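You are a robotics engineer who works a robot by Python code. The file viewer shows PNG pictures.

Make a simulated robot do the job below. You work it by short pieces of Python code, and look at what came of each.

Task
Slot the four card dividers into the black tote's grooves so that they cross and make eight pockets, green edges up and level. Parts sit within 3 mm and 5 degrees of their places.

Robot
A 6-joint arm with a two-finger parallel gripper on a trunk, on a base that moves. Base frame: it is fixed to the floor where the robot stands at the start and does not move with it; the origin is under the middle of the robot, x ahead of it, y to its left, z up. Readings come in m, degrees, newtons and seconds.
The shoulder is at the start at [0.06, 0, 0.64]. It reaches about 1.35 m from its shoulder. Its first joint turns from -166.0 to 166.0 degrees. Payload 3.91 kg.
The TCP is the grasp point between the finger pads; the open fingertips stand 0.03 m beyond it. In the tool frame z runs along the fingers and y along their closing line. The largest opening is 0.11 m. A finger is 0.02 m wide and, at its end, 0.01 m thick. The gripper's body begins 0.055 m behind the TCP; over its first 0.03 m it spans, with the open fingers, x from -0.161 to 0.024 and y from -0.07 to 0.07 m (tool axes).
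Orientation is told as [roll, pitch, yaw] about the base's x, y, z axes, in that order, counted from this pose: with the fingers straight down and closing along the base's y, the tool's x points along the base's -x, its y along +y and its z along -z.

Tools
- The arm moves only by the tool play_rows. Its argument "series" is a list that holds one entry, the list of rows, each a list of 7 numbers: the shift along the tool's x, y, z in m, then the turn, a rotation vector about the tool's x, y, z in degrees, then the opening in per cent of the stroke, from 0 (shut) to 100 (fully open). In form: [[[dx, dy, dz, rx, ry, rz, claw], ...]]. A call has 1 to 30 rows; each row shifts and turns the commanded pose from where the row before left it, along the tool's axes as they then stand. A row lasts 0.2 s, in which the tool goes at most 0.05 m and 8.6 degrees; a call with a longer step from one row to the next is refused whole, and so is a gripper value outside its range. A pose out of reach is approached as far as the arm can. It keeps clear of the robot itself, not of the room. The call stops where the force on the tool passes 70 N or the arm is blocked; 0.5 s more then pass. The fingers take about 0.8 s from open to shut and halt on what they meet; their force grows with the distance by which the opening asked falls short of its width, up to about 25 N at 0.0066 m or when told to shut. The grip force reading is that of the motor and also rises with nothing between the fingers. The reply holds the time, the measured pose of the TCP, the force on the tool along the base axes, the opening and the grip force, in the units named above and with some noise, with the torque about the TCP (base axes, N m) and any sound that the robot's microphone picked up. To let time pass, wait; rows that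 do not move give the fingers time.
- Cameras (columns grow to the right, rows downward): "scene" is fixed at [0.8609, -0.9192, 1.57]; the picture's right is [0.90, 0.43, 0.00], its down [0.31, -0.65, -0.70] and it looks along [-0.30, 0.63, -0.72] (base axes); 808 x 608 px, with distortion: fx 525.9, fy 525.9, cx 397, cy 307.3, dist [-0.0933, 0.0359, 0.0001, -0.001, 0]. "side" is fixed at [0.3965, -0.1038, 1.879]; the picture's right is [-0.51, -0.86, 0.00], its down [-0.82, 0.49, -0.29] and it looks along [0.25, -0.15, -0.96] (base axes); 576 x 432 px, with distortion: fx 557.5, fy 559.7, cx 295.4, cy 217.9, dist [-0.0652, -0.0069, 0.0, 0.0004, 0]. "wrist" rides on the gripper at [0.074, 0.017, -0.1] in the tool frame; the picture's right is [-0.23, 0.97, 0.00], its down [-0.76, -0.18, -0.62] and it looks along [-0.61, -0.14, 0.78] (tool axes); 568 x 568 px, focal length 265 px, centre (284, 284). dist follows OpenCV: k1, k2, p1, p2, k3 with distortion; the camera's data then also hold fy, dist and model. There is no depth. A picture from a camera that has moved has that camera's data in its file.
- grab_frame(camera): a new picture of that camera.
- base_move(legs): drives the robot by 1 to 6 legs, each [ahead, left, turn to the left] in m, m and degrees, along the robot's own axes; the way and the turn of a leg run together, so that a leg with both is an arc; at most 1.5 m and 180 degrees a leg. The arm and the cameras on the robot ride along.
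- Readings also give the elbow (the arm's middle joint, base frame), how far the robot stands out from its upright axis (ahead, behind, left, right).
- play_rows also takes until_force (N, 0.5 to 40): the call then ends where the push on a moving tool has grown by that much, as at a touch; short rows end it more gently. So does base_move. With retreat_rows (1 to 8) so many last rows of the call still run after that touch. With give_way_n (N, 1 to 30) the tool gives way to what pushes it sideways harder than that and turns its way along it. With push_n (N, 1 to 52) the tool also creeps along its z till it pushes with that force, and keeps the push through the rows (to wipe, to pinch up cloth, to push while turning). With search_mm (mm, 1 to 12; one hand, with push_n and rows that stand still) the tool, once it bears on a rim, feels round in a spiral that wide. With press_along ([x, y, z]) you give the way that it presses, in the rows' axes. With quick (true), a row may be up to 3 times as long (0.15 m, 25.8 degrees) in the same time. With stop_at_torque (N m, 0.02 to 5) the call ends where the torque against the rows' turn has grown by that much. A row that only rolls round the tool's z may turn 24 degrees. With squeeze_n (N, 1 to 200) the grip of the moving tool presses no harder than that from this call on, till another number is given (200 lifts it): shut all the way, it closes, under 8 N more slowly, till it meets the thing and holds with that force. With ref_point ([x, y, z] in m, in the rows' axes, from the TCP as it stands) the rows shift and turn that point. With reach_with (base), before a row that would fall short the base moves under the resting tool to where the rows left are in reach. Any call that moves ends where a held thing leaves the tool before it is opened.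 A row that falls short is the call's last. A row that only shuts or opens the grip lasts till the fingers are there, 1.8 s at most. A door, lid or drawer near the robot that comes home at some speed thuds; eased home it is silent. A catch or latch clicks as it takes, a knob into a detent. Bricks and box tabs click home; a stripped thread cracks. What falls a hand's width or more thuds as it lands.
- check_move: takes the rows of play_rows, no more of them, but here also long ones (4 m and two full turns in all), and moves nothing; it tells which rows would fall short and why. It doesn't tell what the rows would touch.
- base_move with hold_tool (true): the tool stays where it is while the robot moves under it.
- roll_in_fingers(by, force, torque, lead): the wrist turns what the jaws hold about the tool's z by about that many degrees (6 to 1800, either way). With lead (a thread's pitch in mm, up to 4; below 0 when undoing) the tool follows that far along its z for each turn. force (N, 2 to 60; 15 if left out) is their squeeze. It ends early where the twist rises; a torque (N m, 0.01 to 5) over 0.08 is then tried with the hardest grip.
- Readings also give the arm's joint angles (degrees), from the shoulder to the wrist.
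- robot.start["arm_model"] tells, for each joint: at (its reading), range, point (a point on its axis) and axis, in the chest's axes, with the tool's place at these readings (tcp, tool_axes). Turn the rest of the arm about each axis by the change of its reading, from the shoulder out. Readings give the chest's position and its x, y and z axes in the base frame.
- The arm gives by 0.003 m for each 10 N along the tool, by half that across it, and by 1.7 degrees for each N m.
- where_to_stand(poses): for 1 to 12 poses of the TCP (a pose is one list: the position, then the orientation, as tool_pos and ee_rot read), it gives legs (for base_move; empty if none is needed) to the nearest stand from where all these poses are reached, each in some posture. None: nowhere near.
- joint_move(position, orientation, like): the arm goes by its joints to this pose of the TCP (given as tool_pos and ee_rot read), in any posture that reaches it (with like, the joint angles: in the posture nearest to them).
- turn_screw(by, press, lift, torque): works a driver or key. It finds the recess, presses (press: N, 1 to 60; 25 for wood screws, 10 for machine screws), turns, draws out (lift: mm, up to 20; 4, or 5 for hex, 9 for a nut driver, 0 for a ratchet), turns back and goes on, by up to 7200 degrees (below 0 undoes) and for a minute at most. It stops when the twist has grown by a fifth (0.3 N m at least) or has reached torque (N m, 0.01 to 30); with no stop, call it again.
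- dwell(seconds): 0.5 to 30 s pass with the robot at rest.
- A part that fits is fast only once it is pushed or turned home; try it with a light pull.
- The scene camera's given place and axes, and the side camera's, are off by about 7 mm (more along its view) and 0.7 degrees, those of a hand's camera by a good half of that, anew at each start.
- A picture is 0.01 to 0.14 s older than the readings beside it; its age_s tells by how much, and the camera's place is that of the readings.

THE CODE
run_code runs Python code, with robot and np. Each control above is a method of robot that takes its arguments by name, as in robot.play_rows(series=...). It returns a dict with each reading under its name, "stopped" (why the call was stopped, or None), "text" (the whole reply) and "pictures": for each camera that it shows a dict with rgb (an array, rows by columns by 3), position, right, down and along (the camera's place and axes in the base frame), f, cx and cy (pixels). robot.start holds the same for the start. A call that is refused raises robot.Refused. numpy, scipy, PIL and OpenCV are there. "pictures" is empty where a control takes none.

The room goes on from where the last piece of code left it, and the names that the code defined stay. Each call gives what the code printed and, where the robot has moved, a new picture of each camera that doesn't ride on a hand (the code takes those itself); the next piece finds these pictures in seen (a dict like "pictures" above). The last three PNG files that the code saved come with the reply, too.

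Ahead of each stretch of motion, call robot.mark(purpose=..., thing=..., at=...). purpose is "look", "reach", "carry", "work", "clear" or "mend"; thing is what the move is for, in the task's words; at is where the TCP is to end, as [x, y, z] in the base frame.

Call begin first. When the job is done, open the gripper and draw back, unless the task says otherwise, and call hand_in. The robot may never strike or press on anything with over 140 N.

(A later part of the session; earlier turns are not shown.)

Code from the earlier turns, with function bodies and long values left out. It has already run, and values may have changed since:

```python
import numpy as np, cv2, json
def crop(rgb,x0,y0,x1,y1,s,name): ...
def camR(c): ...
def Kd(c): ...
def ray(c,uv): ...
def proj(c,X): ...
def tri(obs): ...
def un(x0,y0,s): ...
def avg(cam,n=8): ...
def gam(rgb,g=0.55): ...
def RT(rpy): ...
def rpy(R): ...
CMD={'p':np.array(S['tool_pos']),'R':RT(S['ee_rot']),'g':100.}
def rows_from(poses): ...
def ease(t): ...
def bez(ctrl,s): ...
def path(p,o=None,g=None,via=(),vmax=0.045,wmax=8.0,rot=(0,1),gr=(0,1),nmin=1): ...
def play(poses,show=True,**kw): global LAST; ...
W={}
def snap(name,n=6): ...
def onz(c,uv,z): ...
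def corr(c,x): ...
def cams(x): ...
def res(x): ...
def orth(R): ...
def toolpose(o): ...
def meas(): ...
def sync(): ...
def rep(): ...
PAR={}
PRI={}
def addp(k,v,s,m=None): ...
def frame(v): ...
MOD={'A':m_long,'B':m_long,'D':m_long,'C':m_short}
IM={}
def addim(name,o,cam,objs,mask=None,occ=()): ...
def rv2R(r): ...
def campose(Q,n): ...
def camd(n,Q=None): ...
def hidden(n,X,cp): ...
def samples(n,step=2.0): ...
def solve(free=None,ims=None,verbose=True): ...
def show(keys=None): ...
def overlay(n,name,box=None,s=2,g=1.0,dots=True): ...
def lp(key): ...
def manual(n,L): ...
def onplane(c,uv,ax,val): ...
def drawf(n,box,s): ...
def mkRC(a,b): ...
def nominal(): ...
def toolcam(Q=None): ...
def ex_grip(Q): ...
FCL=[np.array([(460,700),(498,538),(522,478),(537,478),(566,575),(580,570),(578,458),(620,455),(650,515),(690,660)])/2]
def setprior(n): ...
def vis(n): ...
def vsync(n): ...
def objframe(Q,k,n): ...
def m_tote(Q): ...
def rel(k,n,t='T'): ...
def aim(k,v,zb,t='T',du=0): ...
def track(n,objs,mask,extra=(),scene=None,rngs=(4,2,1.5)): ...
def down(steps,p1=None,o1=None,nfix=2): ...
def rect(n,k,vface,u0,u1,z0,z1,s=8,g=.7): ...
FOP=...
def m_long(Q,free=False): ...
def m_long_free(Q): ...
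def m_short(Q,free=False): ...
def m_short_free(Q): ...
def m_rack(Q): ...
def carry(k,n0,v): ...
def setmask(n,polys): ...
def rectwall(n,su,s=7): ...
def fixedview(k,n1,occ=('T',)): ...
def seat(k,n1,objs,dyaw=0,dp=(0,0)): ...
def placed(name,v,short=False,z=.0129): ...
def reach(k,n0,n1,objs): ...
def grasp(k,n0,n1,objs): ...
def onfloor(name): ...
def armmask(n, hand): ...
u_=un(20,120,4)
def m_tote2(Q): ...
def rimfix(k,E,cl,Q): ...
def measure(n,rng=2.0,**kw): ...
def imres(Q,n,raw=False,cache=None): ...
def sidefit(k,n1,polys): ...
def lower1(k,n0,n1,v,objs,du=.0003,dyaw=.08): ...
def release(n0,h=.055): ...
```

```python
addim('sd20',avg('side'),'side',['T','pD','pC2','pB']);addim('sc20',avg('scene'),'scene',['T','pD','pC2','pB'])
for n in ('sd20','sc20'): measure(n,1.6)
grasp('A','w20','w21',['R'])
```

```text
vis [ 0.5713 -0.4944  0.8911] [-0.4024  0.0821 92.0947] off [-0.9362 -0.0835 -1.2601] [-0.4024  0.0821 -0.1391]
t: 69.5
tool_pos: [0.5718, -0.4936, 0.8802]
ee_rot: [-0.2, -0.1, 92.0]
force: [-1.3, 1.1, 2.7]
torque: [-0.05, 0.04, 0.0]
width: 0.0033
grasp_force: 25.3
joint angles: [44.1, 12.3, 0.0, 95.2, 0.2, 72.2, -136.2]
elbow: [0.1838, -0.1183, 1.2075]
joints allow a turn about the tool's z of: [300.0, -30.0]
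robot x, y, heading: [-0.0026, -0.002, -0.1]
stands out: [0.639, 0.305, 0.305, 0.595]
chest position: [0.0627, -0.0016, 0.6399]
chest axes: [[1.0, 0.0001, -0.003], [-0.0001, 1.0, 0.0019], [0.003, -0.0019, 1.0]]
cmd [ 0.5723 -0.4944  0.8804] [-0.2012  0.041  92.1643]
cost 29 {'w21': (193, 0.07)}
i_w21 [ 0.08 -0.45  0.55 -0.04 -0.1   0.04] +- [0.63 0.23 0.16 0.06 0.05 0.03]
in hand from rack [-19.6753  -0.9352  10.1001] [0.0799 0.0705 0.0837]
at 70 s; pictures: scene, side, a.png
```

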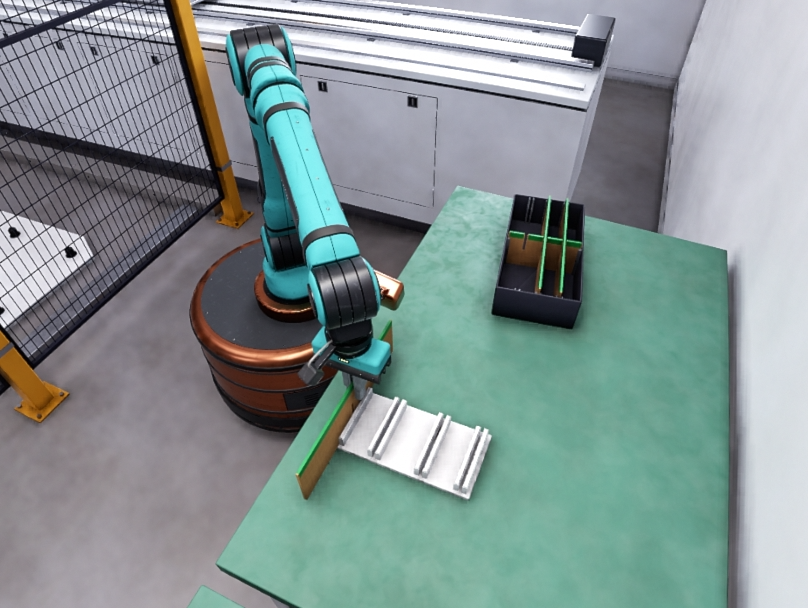

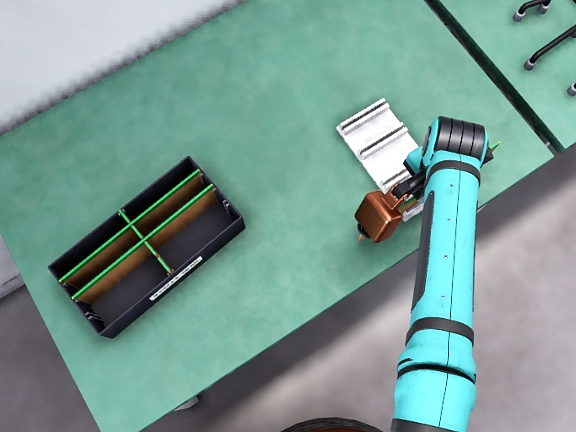

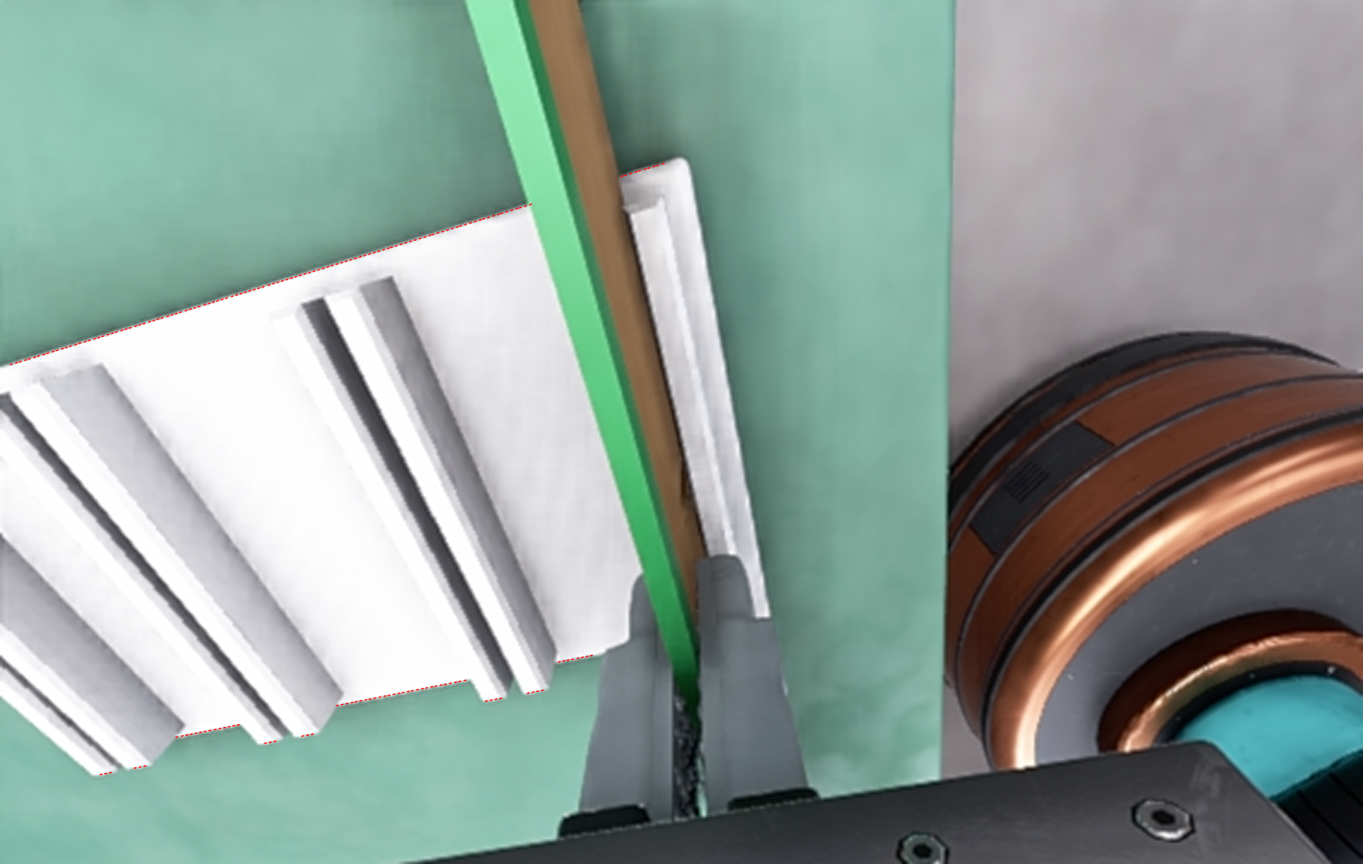

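```python
carry('A','w21',0.0401)
track('w22',['T','pC2','pD','pB','hA'],FCL,rngs=(5,3,2,1.5));rel('hA','w22')
overlay('w22','a.png',(0,0,568,360),2.4,.6,False)
fixedview('A','w22')
```

```text
vis [ 0.5716 -0.4937  0.8813] [-0.1749 -0.0656 92.1504] off [-0.6222  0.7134  0.9218] [ 0.0263 -0.1066 -0.0139]
[(np.float64(-0.494), np.float64(0.885)), (np.float64(-0.494), np.float64(0.897)), (np.float64(-0.493), np.float64(0.915)), (np.float64(-0.489), np.float64(0.939)), (np.float64(-0.475), np.float64(0.964)), (np.float64(-0.45), np.float64(0.984)), (np.float64(-0.416), np.float64(0.998)), (np.float64(-0.379), np.float64(1.006)), (np.float64(-0.339), np.float64(1.011)), (np.float64(-0.298), np.float64(1.014)), (np.float64(-0.256), np.float64(1.016)), (np.float64(-0.214), np.float64(1.015)), (np.float64(-0.174), np.float64(1.014)), (np.float64(-0.136), np.float64(1.012)), (np.float64(-0.1), np.float64(1.009)), (np.float64(-0.068), np.float64(1.006)), (np.float64(-0.04), np.float64(1.002)), (np.float64(-0.017), np.float64(0.997)), (np.float64(-0.0), np.float64(0.992)), (np.float64(0.009), np.float64(0.987)), (np.float64(0.011), np.float64(0.983))]
t: 74.5
tool_pos: [0.7144, 0.0111, 0.9814]
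ee_rot: [0.2, -0.2, 100.4]
force: [-0.3, 0.0, 0.1]
torque: [-0.02, 0.01, -0.01]
width: 0.0033
grasp_force: 25.0
joint angles: [-1.0, 5.5, 0.0, 93.1, 0.1, 81.4, -99.4]
elbow: [0.1625, 0.0005, 1.2251]
joints allow a turn about the tool's z of: [270.0, -70.0]
robot x, y, heading: [-0.0026, -0.002, -0.1]
stands out: [0.774, 0.305, 0.305, 0.305]
chest position: [0.0619, -0.0001, 0.6389]
chest axes: [[1.0, 0.0, -0.0035], [0.0, 1.0, -0.0001], [0.0035, 0.0001, 1.0]]
cmd [0.7116 0.011  0.9834] [ -0.0063  -0.0942 100.539 ]
cost 260 {'w22': (2138, 0.17)}
i_w22 [-0.55 -0.21 -1.18 -0.16 -0.19 -0.1 ] +- [0.13 0.12 0.13 0.03 0.03 0.02]
hA in T [  0.73  38.68 115.51] [-0.01 -0.05 -0.06]
  bottom corner [-159.85   38.83   30.55]
  bottom corner [161.46  38.52  30.83]
at 75 s; pictures: scene, side, a.png, b.png, c.png
```

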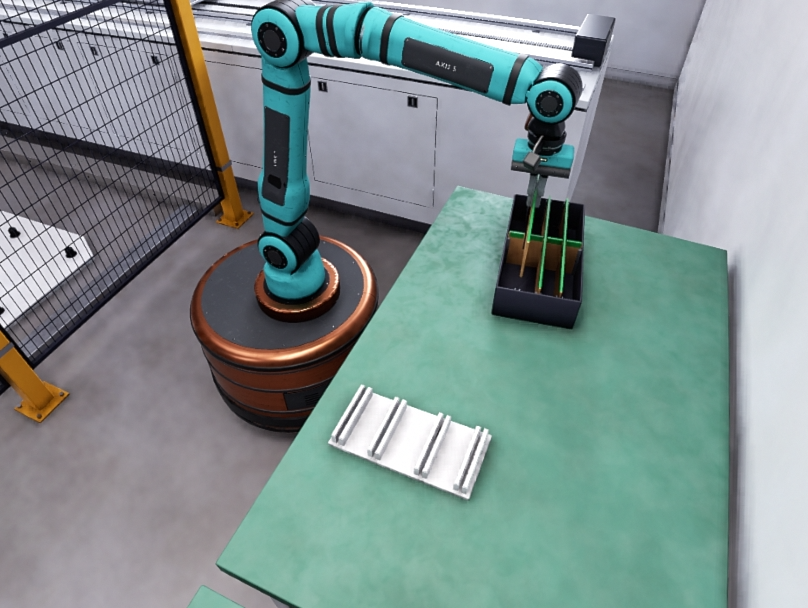

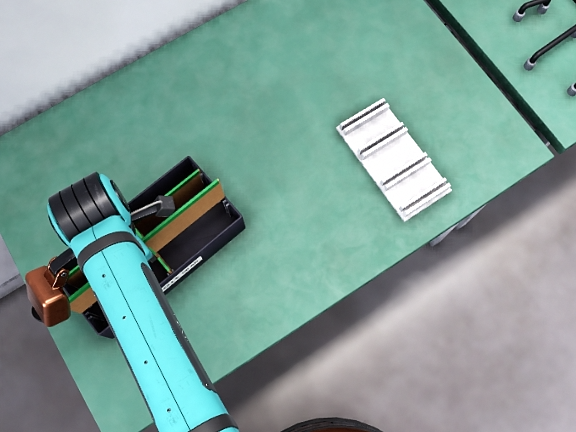

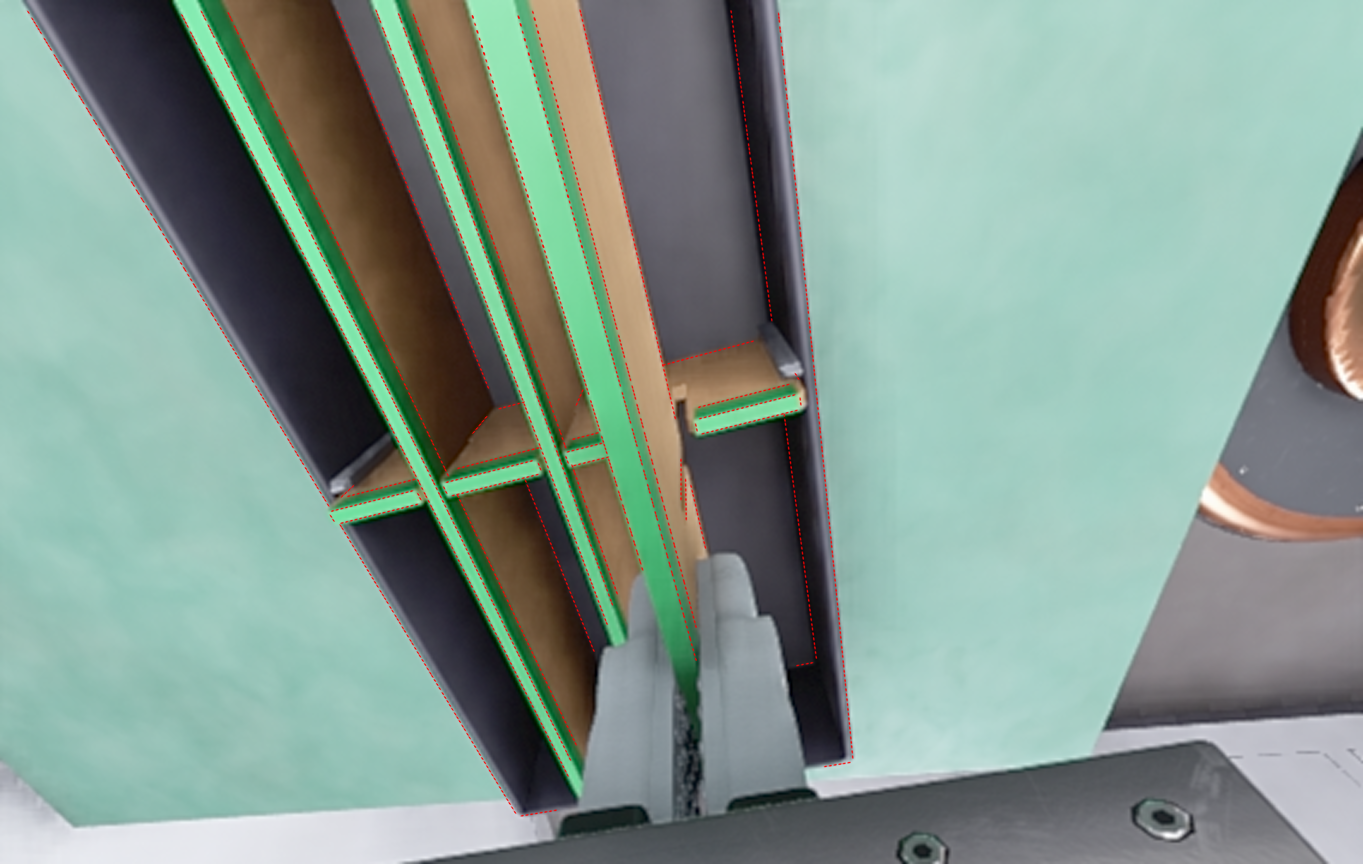

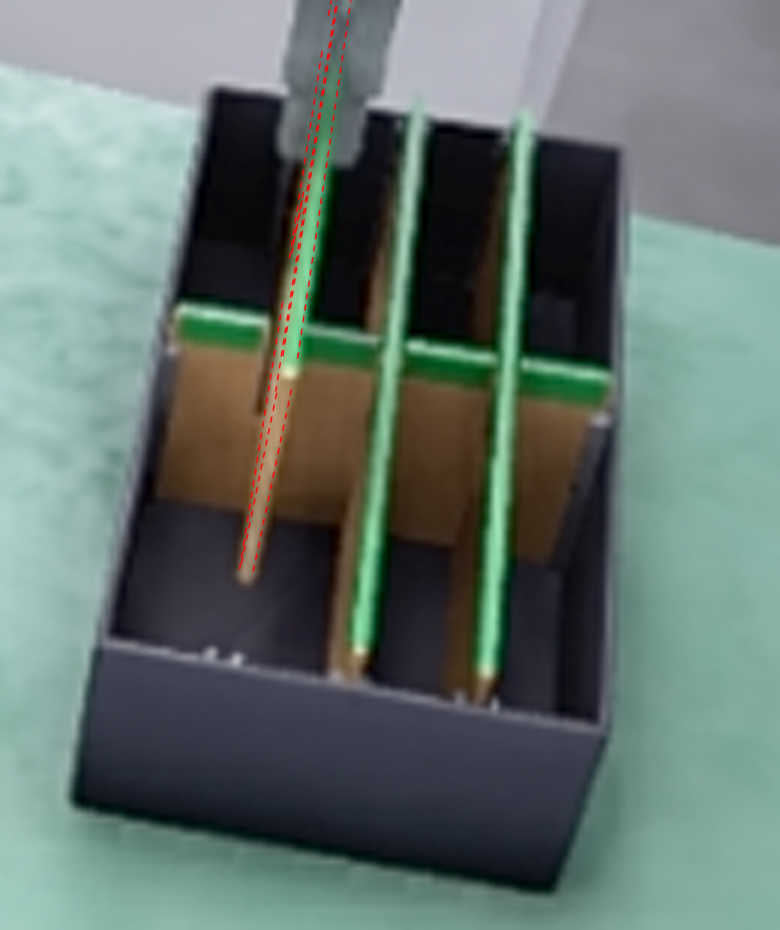

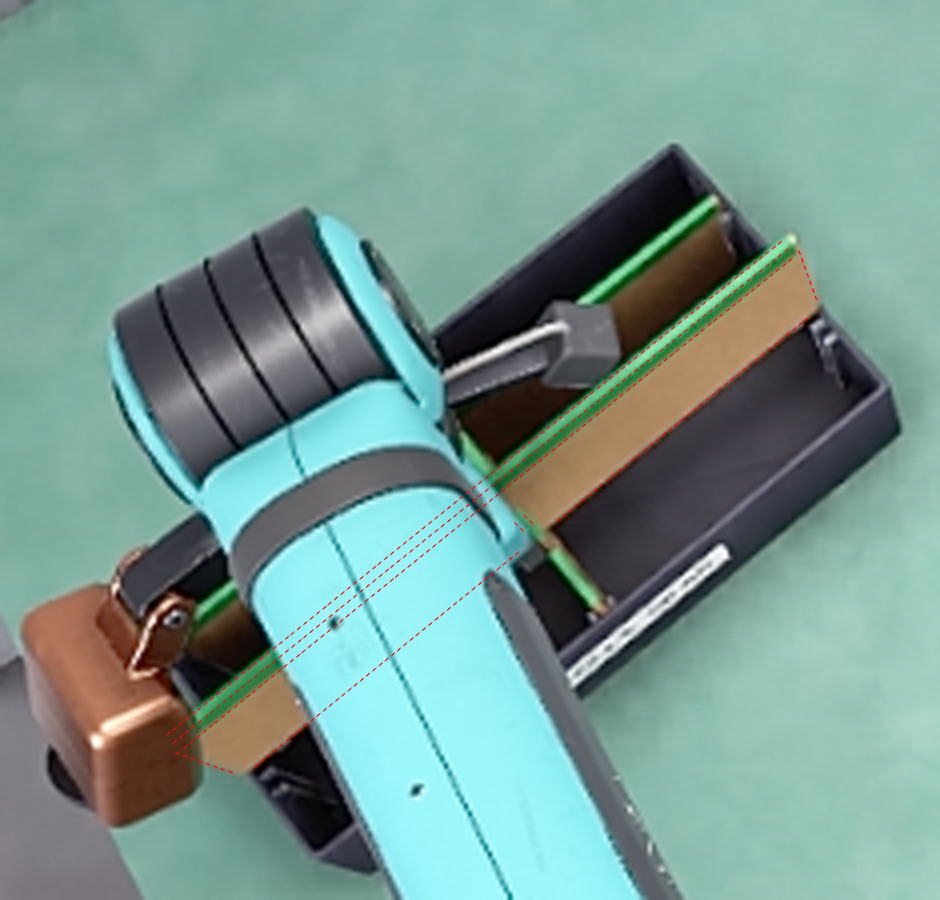

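```python
o=avg('side');o['hand']='w22';addim('sd22',o,'side',['hA'],[[u_(*q) for q in [(250,620),(480,440),(570,530),(540,580),(300,750)]],[u_(*q) for q in [(120,660),(195,680),(210,750),(170,800)]]],occ=['T'])
o=avg('scene');o['hand']='w22';addim('sc22',o,'scene',['hA'],[[(510,120),(620,120),(620,210),(510,210)]],occ=['T'])
PAR['pC3']=PAR['pC2'].copy();PRI['pC3']=PRI['pC2'];MOD['pC3']=m_short_free;onfloor('pC3')
for n in ['w18','w19','sd20','sc20','w22']: IM[n]['objs']=['pC3' if k=='pC2' else k for k in IM[n]['objs']]
for it in range(2):
    for n in IM: measure(n,1.6)
    solve(verbose=it==1)
show(['T','T0','hA','i_w22']);rel('hA','w22');rel('pC3','w22');rel('pD','w22');rel('pB','w22');rel('hB','w17');rel('hB','w18')
```

```text
cost 3576 {'sc0': (1014, 0.13), 'sd0': (706, 0.07), 'w0': (270, 0.08), 'w1': (1848, 0.1), 'w2': (1704, 0.09), 'w3': (1229, 0.1), 'w4': (1293, 0.12), 'sc4': (253, 0.14), 'w5': (1241, 0.1), 'w6': (973, 0.12), 'w7': (1196, 0.12), 'w8': (778, 0.13), 'w9': (288, 0.18), 'w10': (1203, 0.09), 'sc10': (49, 0.09), 'sd10': (202, 0.07), 'w11': (1336, 0.1), 'w13': (1263, 0.14), 'sd13': (321, 0.11), 'sc13': (283, 0.18), 'w14': (1330, 0.11), 'sd14': (659, 0.1), 'sc14': (337, 0.19), 'w15': (777, 0.09), 'w16': (1632, 0.11), 'sd16': (229, 0.08), 'sc16': (46, 0.09), 'w17': (1858, 0.1), 'w18': (1939, 0.1), 'w19': (1614, 0.08), 'w20': (773, 0.1), 'sd20': (848, 0.1), 'sc20': (357, 0.18), 'w21': (194, 0.06), 'w22': (2151, 0.08), 'sd22': (219, 0.05), 'sc22': (27, 0.07)}
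T [754.73  -0.97 875.8    0.03  -0.03 100.57] +- [0.2  0.25 0.72 0.02 0.02 0.03]
T0 [754.54  -0.91 875.82   0.03  -0.03 100.62] +- [0.2  0.24 0.72 0.02 0.02 0.03]
hA [-19.88  -0.3   10.53  -0.01   0.09   0.01] +- [0.27 0.09 0.7  0.04 0.07 0.04]
i_w22 [-1.11 -0.26 -1.12 -0.12 -0.11  0.02] +- [0.21 0.23 0.21 0.03 0.03 0.03]
hA in T [  0.39  38.22 116.6 ] [ 0.09 -0.01 -0.1 ]
  bottom corner [-160.27   38.64   31.65]
  bottom corner [161.07  38.06  31.7 ]
pC3 in T [ 0.43  0.05 13.41] [  0.03  -0.03 -89.86]
  bottom corner [  0.28  76.89 -71.55]
  bottom corner [  0.66 -76.88 -71.47]
pD in T [  0.44 -39.88  13.28] [-0.03 -0.05  0.18]
  bottom corner [-160.16  -40.43  -71.77]
  bottom corner [161.18 -39.41 -71.51]
pB in T [-0.54  0.13 13.25] [-0.11  0.13  0.17]
  bottom corner [-161.39   -0.51  -71.32]
  bottom corner [159.95   0.45 -72.03]
hB in T [ 0.04 -0.25 91.43] [0.24 0.07 0.29]
  bottom corner [-160.74   -0.71    6.72]
  bottom corner [160.6    0.92   6.3 ]
hB in T [-0.17 -0.21 13.02] [0.2  0.03 0.23]
  bottom corner [-160.88   -0.56  -71.82]
  bottom corner [160.46   0.73 -71.98]
at 75 s; pictures: none, as the robot has not moved
```

```python
OB=['T','pC3','pD','pB','hA']
lower1('A','w22','w23',0.0400,OB,du=.0002,dyaw=0.0)
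```

```text
vis [0.7132 0.0119 0.9819] [  0.1295  -0.129  100.4483] off [ 1.6491  0.8879 -1.4377] [ 0.1358 -0.0348 -0.0907]
t: 76.5
tool_pos: [0.712, 0.0103, 0.9547]
ee_rot: [0.2, -0.2, 100.4]
force: [-0.1, -0.1, -0.3]
torque: [-0.05, 0.01, -0.02]
width: 0.0033
grasp_force: 25.2
joint angles: [-0.9, 5.5, 0.0, 95.8, 0.1, 78.7, -99.5]
elbow: [0.1625, 0.0005, 1.2251]
joints allow a turn about the tool's z of: [270.0, -70.0]
robot x, y, heading: [-0.0026, -0.002, -0.1]
stands out: [0.772, 0.305, 0.305, 0.305]
chest position: [0.0619, -0.0001, 0.6389]
chest axes: [[1.0, 0.0, -0.0035], [0.0, 1.0, -0.0001], [0.0035, 0.0001, 1.0]]
cmd [0.7115 0.0114 0.9553] [  0.0421  -0.1205 100.5529]
cost 167 {'w23': (2314, 0.08)}
i_w23 [ 0.56  1.01  0.54  0.01 -0.13  0.09] +- [0.1  0.1  0.1  0.03 0.03 0.02]
hA in T [ 0.09 40.57 90.68] [ 0.07  0.12 -0.14]
  bottom corner [-160.76   41.07    6.11]
  bottom corner [160.58  40.27   5.41]
off [-0.4971 -0.2228  0.7177] [ 0.0689  0.1245 -0.1425]
at 77 s; pictures: scene, side, a.png, b.png, c.png
```

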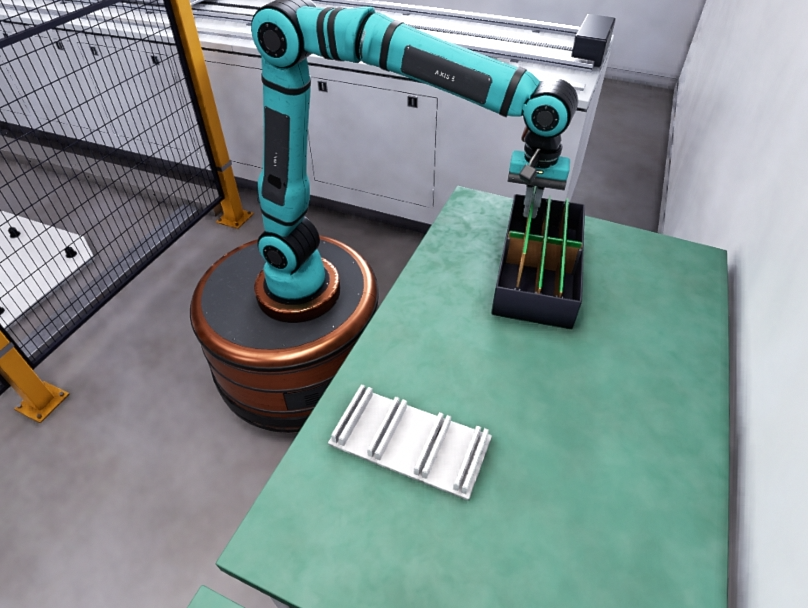

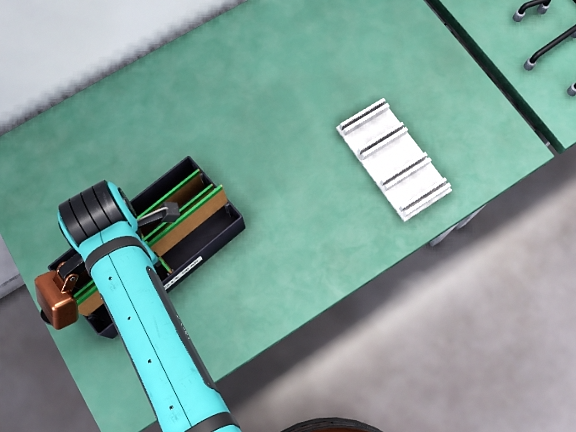

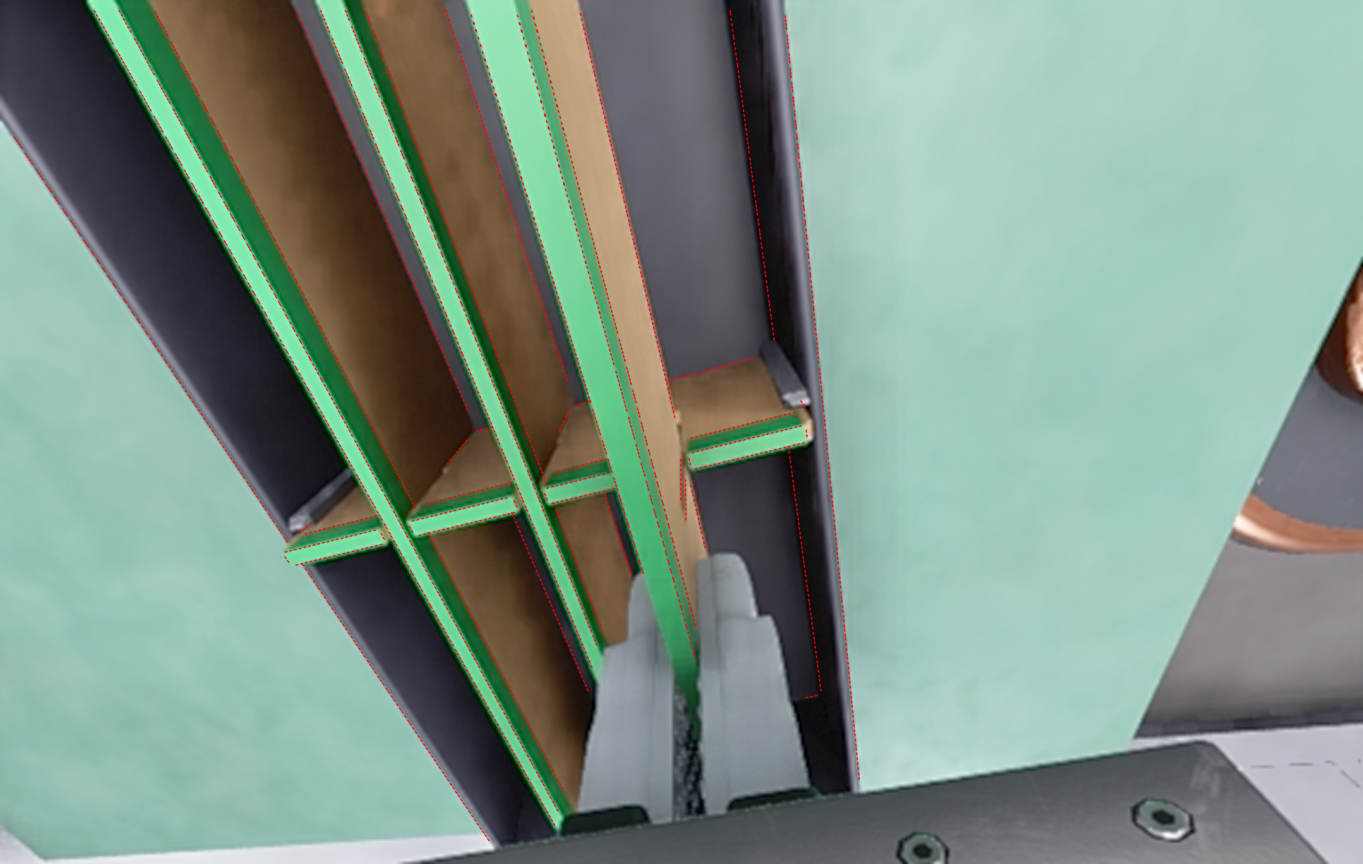

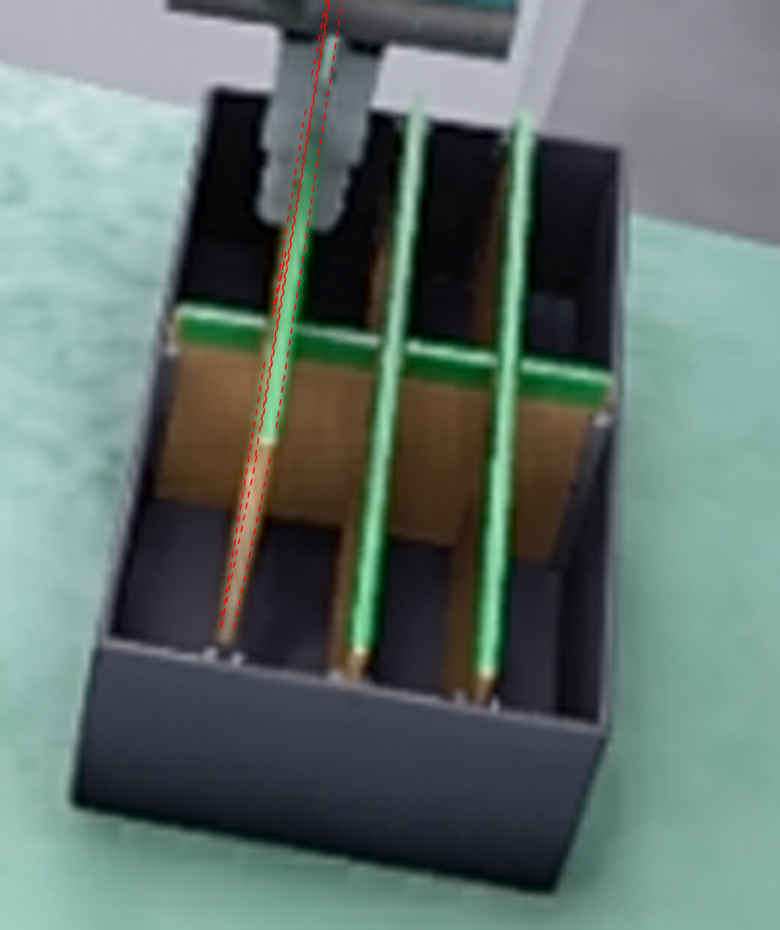

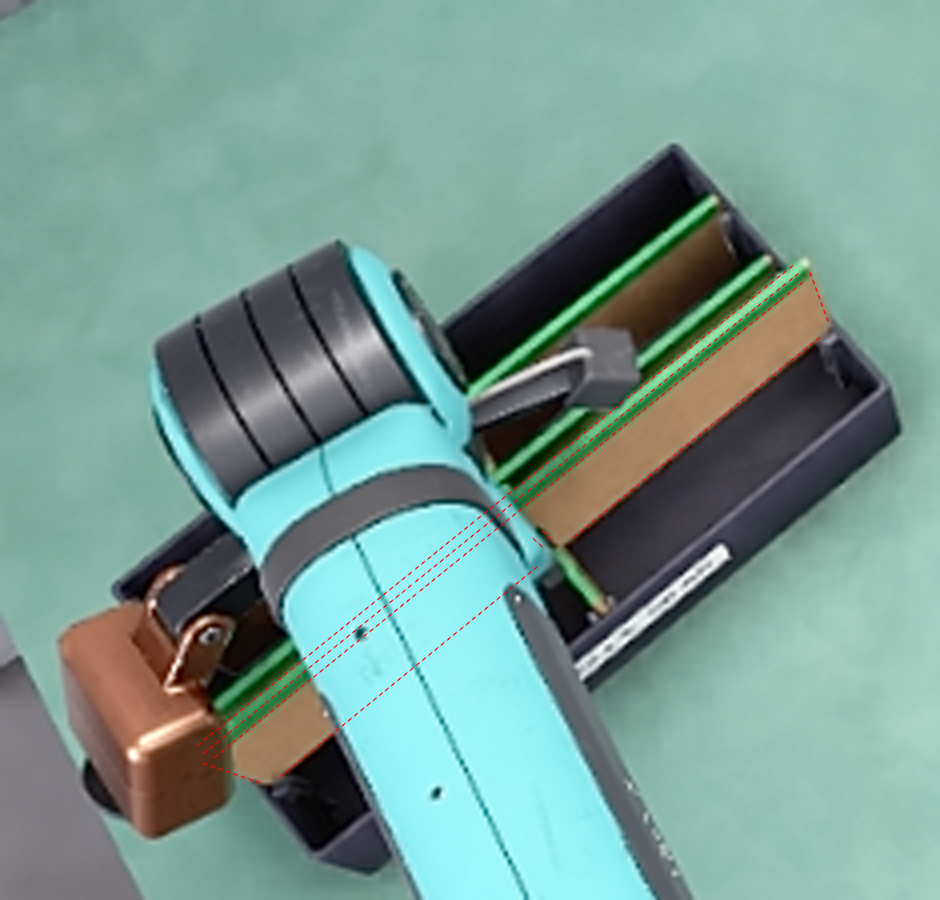

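```python
seat('A','w24',OB,dyaw=.1,dp=(.3,-.6))
```

```text
STOPPED stopped in row 26: the force on the tool changed by as much as was asked; the commanded pose now lies on the row's line, as far along as the tool got
t: 82.3
tool_pos: [0.7131, 0.0106, 0.8772]
ee_rot: [0.2, -0.1, 100.4]
force: [-1.0, 1.9, 2.0]
torque: [-0.03, -0.01, -0.01]
width: 0.0033
grasp_force: 25.3
joint angles: [-0.9, 7.0, 0.0, 102.3, 0.1, 70.7, -99.5]
elbow: [0.1782, 0.0008, 1.2213]
joints allow a turn about the tool's z of: [270.0, -70.0]
robot x, y, heading: [-0.0026, -0.002, -0.1]
stands out: [0.772, 0.305, 0.305, 0.305]
chest position: [0.0619, -0.0, 0.6389]
chest axes: [[1.0, 0.0, -0.0035], [0.0, 1.0, -0.0002], [0.0035, 0.0002, 1.0]]
stopped in row 26: the force on the tool changed by as much as was asked; the commanded pose now lies on the row's line, as far along as the tool got
cmd [0.7131 0.0106 0.8772] [  0.2  -0.1 100.4]
cost 134 {'w24': (2099, 0.1)}
i_w24 [-1.91 -0.11  0.06 -0.06 -0.11 -0.05] +- [0.06 0.05 0.05 0.03 0.03 0.01]
hA in T [ 0.2  39.5  12.95] [ 0.11  0.11 -0.08]
  bottom corner [-160.62   39.87  -71.67]
  bottom corner [160.72  39.44 -72.26]
at 82 s; pictures: scene, side, a.png, b.png, c.png
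```

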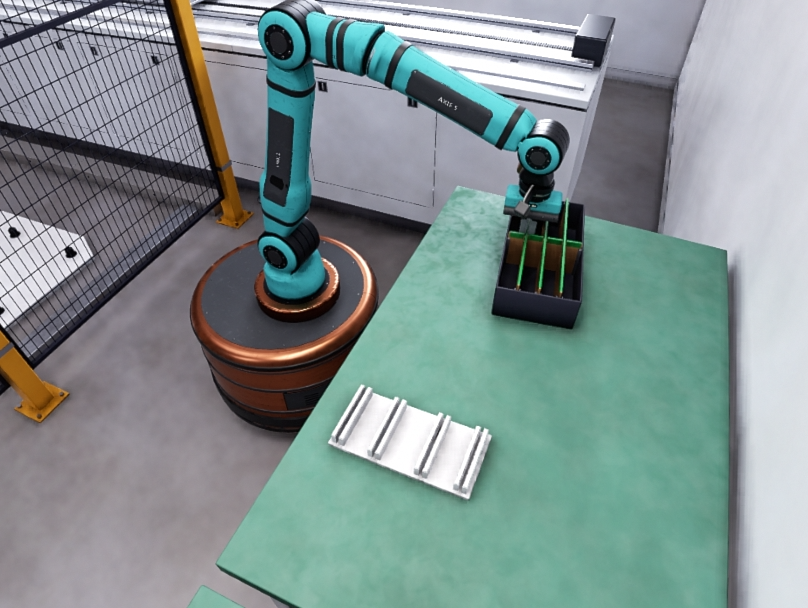

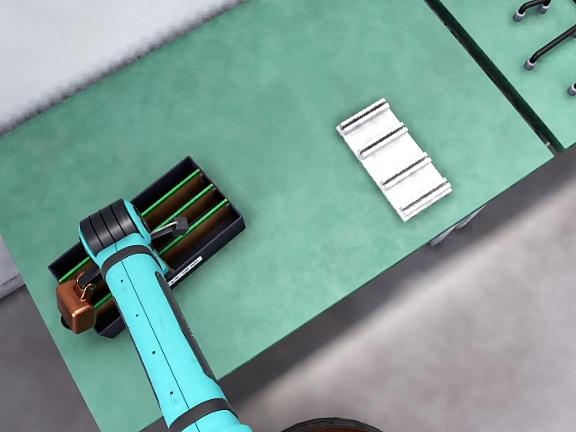

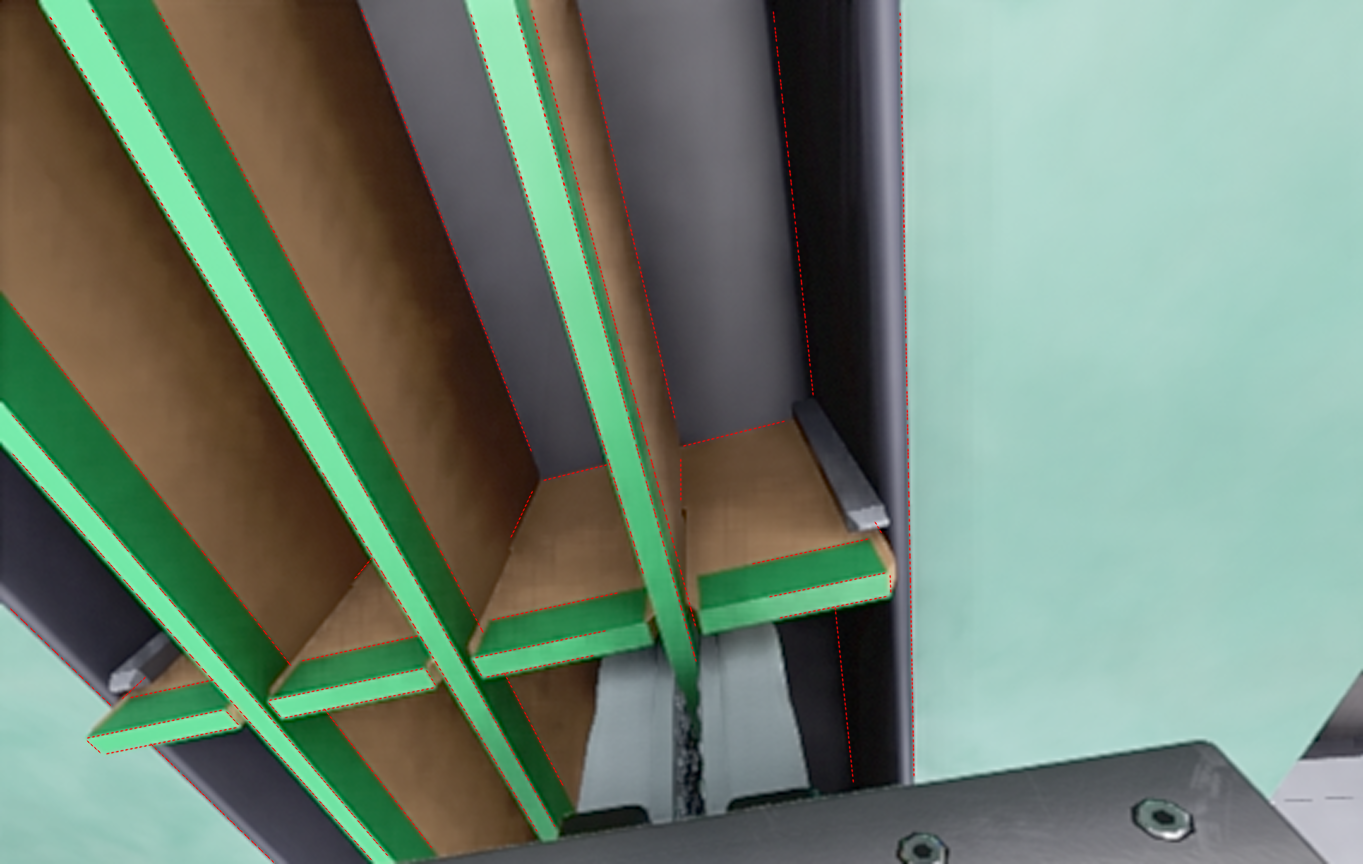

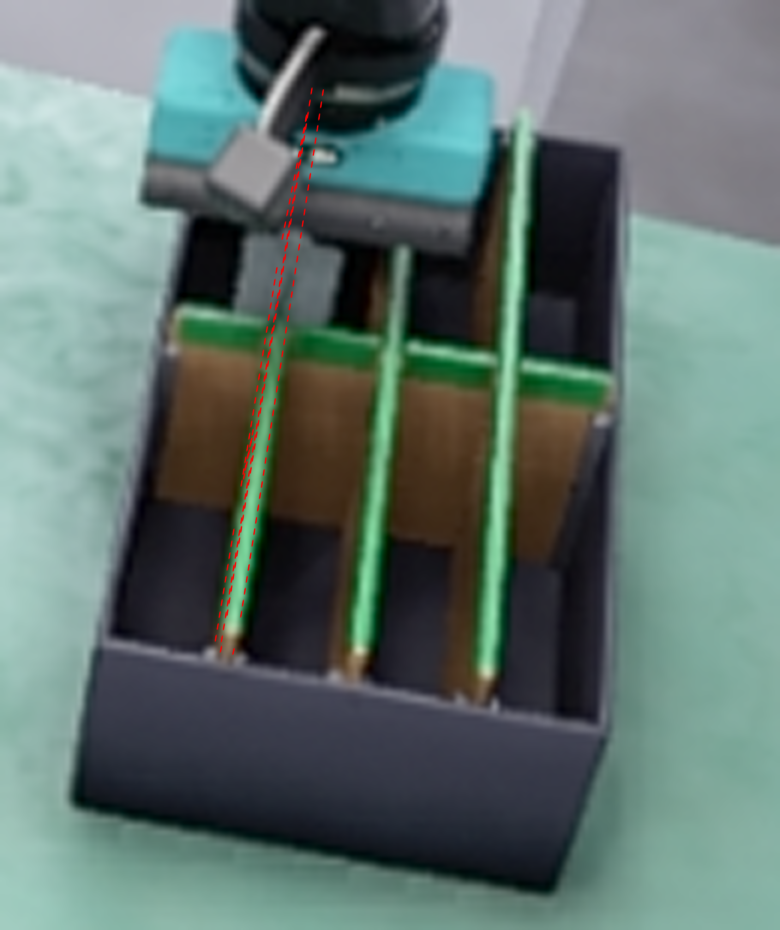

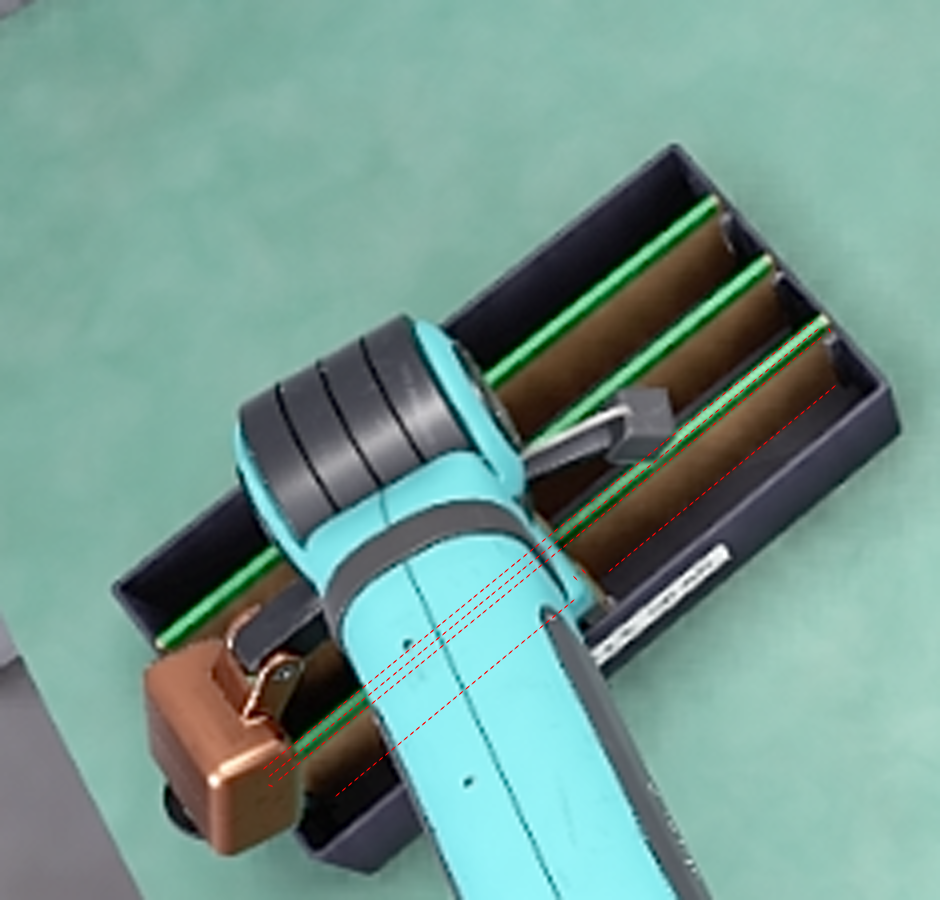

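```python
vsync('w24');p0=CMD['p'].copy();end=[0.58,-0.22,1.08]
robot.mark(purpose='clear',thing='card dividers and black tote',at=end)
CMD['g']=13.
pp=[(p0,CMD['R'],13.)]+path(end,[0,0,100.4],100,via=[p0+[0,0,.1],p0+[0,0,.15],p0+[0,0,.18]],gr=(.2,.9))
print([np.round((x[0]-p0)*1000,1) for x in pp[:6]],[x[2] for x in pp[:6]])
t=robot.check_move(series=[rows_from(pp)])['text'];assert t.startswith('every'),t
play(pp)
for nm,v in (('fD',-.04),('fB',0),('fA',.04)): placed(nm,v,z=.0133)
placed('fC',0,True,z=.0133)
FO=['T','fC','fD','fB','fA']
FW=[np.array([(200,730),(290,578),(345,510),(390,503),(418,560),(355,720)])/2,np.array([(772,418),(825,412),(895,460),(1040,600),(870,645),(772,500)])/2]
track('w25',FO,FW,rngs=(3,2,1.5))
addim('sd25',avg('side'),'side',FO);addim('sc25',avg('scene'),'scene',FO)
L=['w25','sd25','sc25']
for it in range(3):
    for n in L: measure(n,1.8)
    solve(['i_w25']+FO,L)
for k in FO[1:]: rel(k,'w25')
show(FO+['T0'])
crop(gam(W['w25']['rgbf'],.7),0,60,340,380,3.5,'a.png');crop(gam(IM['sc25']['rgbf'],.7),480,180,610,335,6,'b.png');crop(gam(IM['sd25']['rgbf'],.7),35,145,255,345,5,'c.png')
```

```text
vis [0.7119 0.0115 0.8783] [  0.1505  -0.0148 100.4758] off [-1.1636  0.8689  1.0518] [-0.0495  0.0852  0.0758]
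[array([0., 0., 0.]), array([-0. , -0. ,  5.9]), array([-0. , -0. , 22.4]), array([-0. , -0.1, 47.8]), array([-0.4, -0.8, 80.2]), array([ -3.1,  -5.5, 117.5])] [13.0, np.float64(13.0), np.float64(13.0), np.float64(13.0), np.float64(13.0), np.float64(24.377759266972095)]
t: 86.7
tool_pos: [0.5807, -0.2218, 1.0784]
ee_rot: [0.3, -0.2, 100.7]
force: [0.2, 0.1, 1.0]
torque: [-0.02, 0.03, 0.04]
width: 0.1077
grasp_force: 0.1
joint angles: [23.1, -2.8, 0.0, 92.2, 0.1, 90.7, -123.8]
elbow: [0.0748, -0.006, 1.2349]
joints allow a turn about the tool's z of: [290.0, -40.0]
robot x, y, heading: [-0.0026, -0.002, -0.1]
stands out: [0.651, 0.305, 0.305, 0.324]
chest position: [0.0614, -0.0006, 0.6389]
chest axes: [[1.0, 0.0, -0.0026], [0.0, 1.0, 0.0007], [0.0026, -0.0007, 1.0]]
cmd [ 0.58 -0.22  1.08] [  0.    0.  100.4]
cost 159 {'w25': (733, 0.13)}
i_w25 [-0.31 -1.12 -0.21 -0.08 -0.18  0.13] +- [0.28 0.32 0.24 0.04 0.04 0.04]
cost 483 {'w25': (716, 0.11), 'sd25': (947, 0.11), 'sc25': (374, 0.18)}
cost 459 {'w25': (682, 0.1), 'sd25': (1011, 0.09), 'sc25': (380, 0.18)}
cost 499 {'w25': (722, 0.11), 'sd25': (960, 0.11), 'sc25': (375, 0.17)}
fC in T [ 0.17 -1.03 13.28] [  0.01  -0.08 -89.92]
  bottom corner [  0.07  75.74 -71.74]
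  bottom corner [  0.29 -78.03 -71.54]
fD in T [  0.16 -40.2   13.03] [-0.43  0.2   0.05]
  bottom corner [-160.81  -40.97  -71.32]
  bottom corner [160.53 -40.71 -72.46]
fB in T [ 0.28 -0.11 13.25] [-0.02 -0.05  0.2 ]
  bottom corner [-160.32   -0.7   -71.8 ]
  bottom corner [161.02   0.44 -71.54]
fA in T [-0.58 39.14 12.75] [ 0.6   0.18 -0.17]
  bottom corner [-161.51   40.5   -71.67]
  bottom corner [159.82  39.57 -72.66]
T [754.57  -1.26 875.83   0.03  -0.03 100.63] +- [0.08 0.11 0.03 0.   0.   0.03]
fC [755.56  -0.91 889.1    0.03  -0.04  10.71] +- [0.42 0.12 0.19 0.25 0.19 0.12]
fD [794.06   6.31 888.83  -0.4    0.18 100.67] +- [0.19 0.25 0.42 0.18 0.17 0.07]
fB [754.64  -0.97 889.08   0.02  -0.07 100.83] +- [0.18 0.25 0.41 0.11 0.18 0.08]
fA [716.22  -9.06 888.6    0.64   0.15 100.46] +- [0.17 0.29 0.43 0.11 0.18 0.07]
T0 [754.54  -0.91 875.82   0.03  -0.03 100.62] +- [0.2  0.24 0.72 0.02 0.02 0.03]
at 87 s; pictures: scene, side, a.png, b.png, c.png
```

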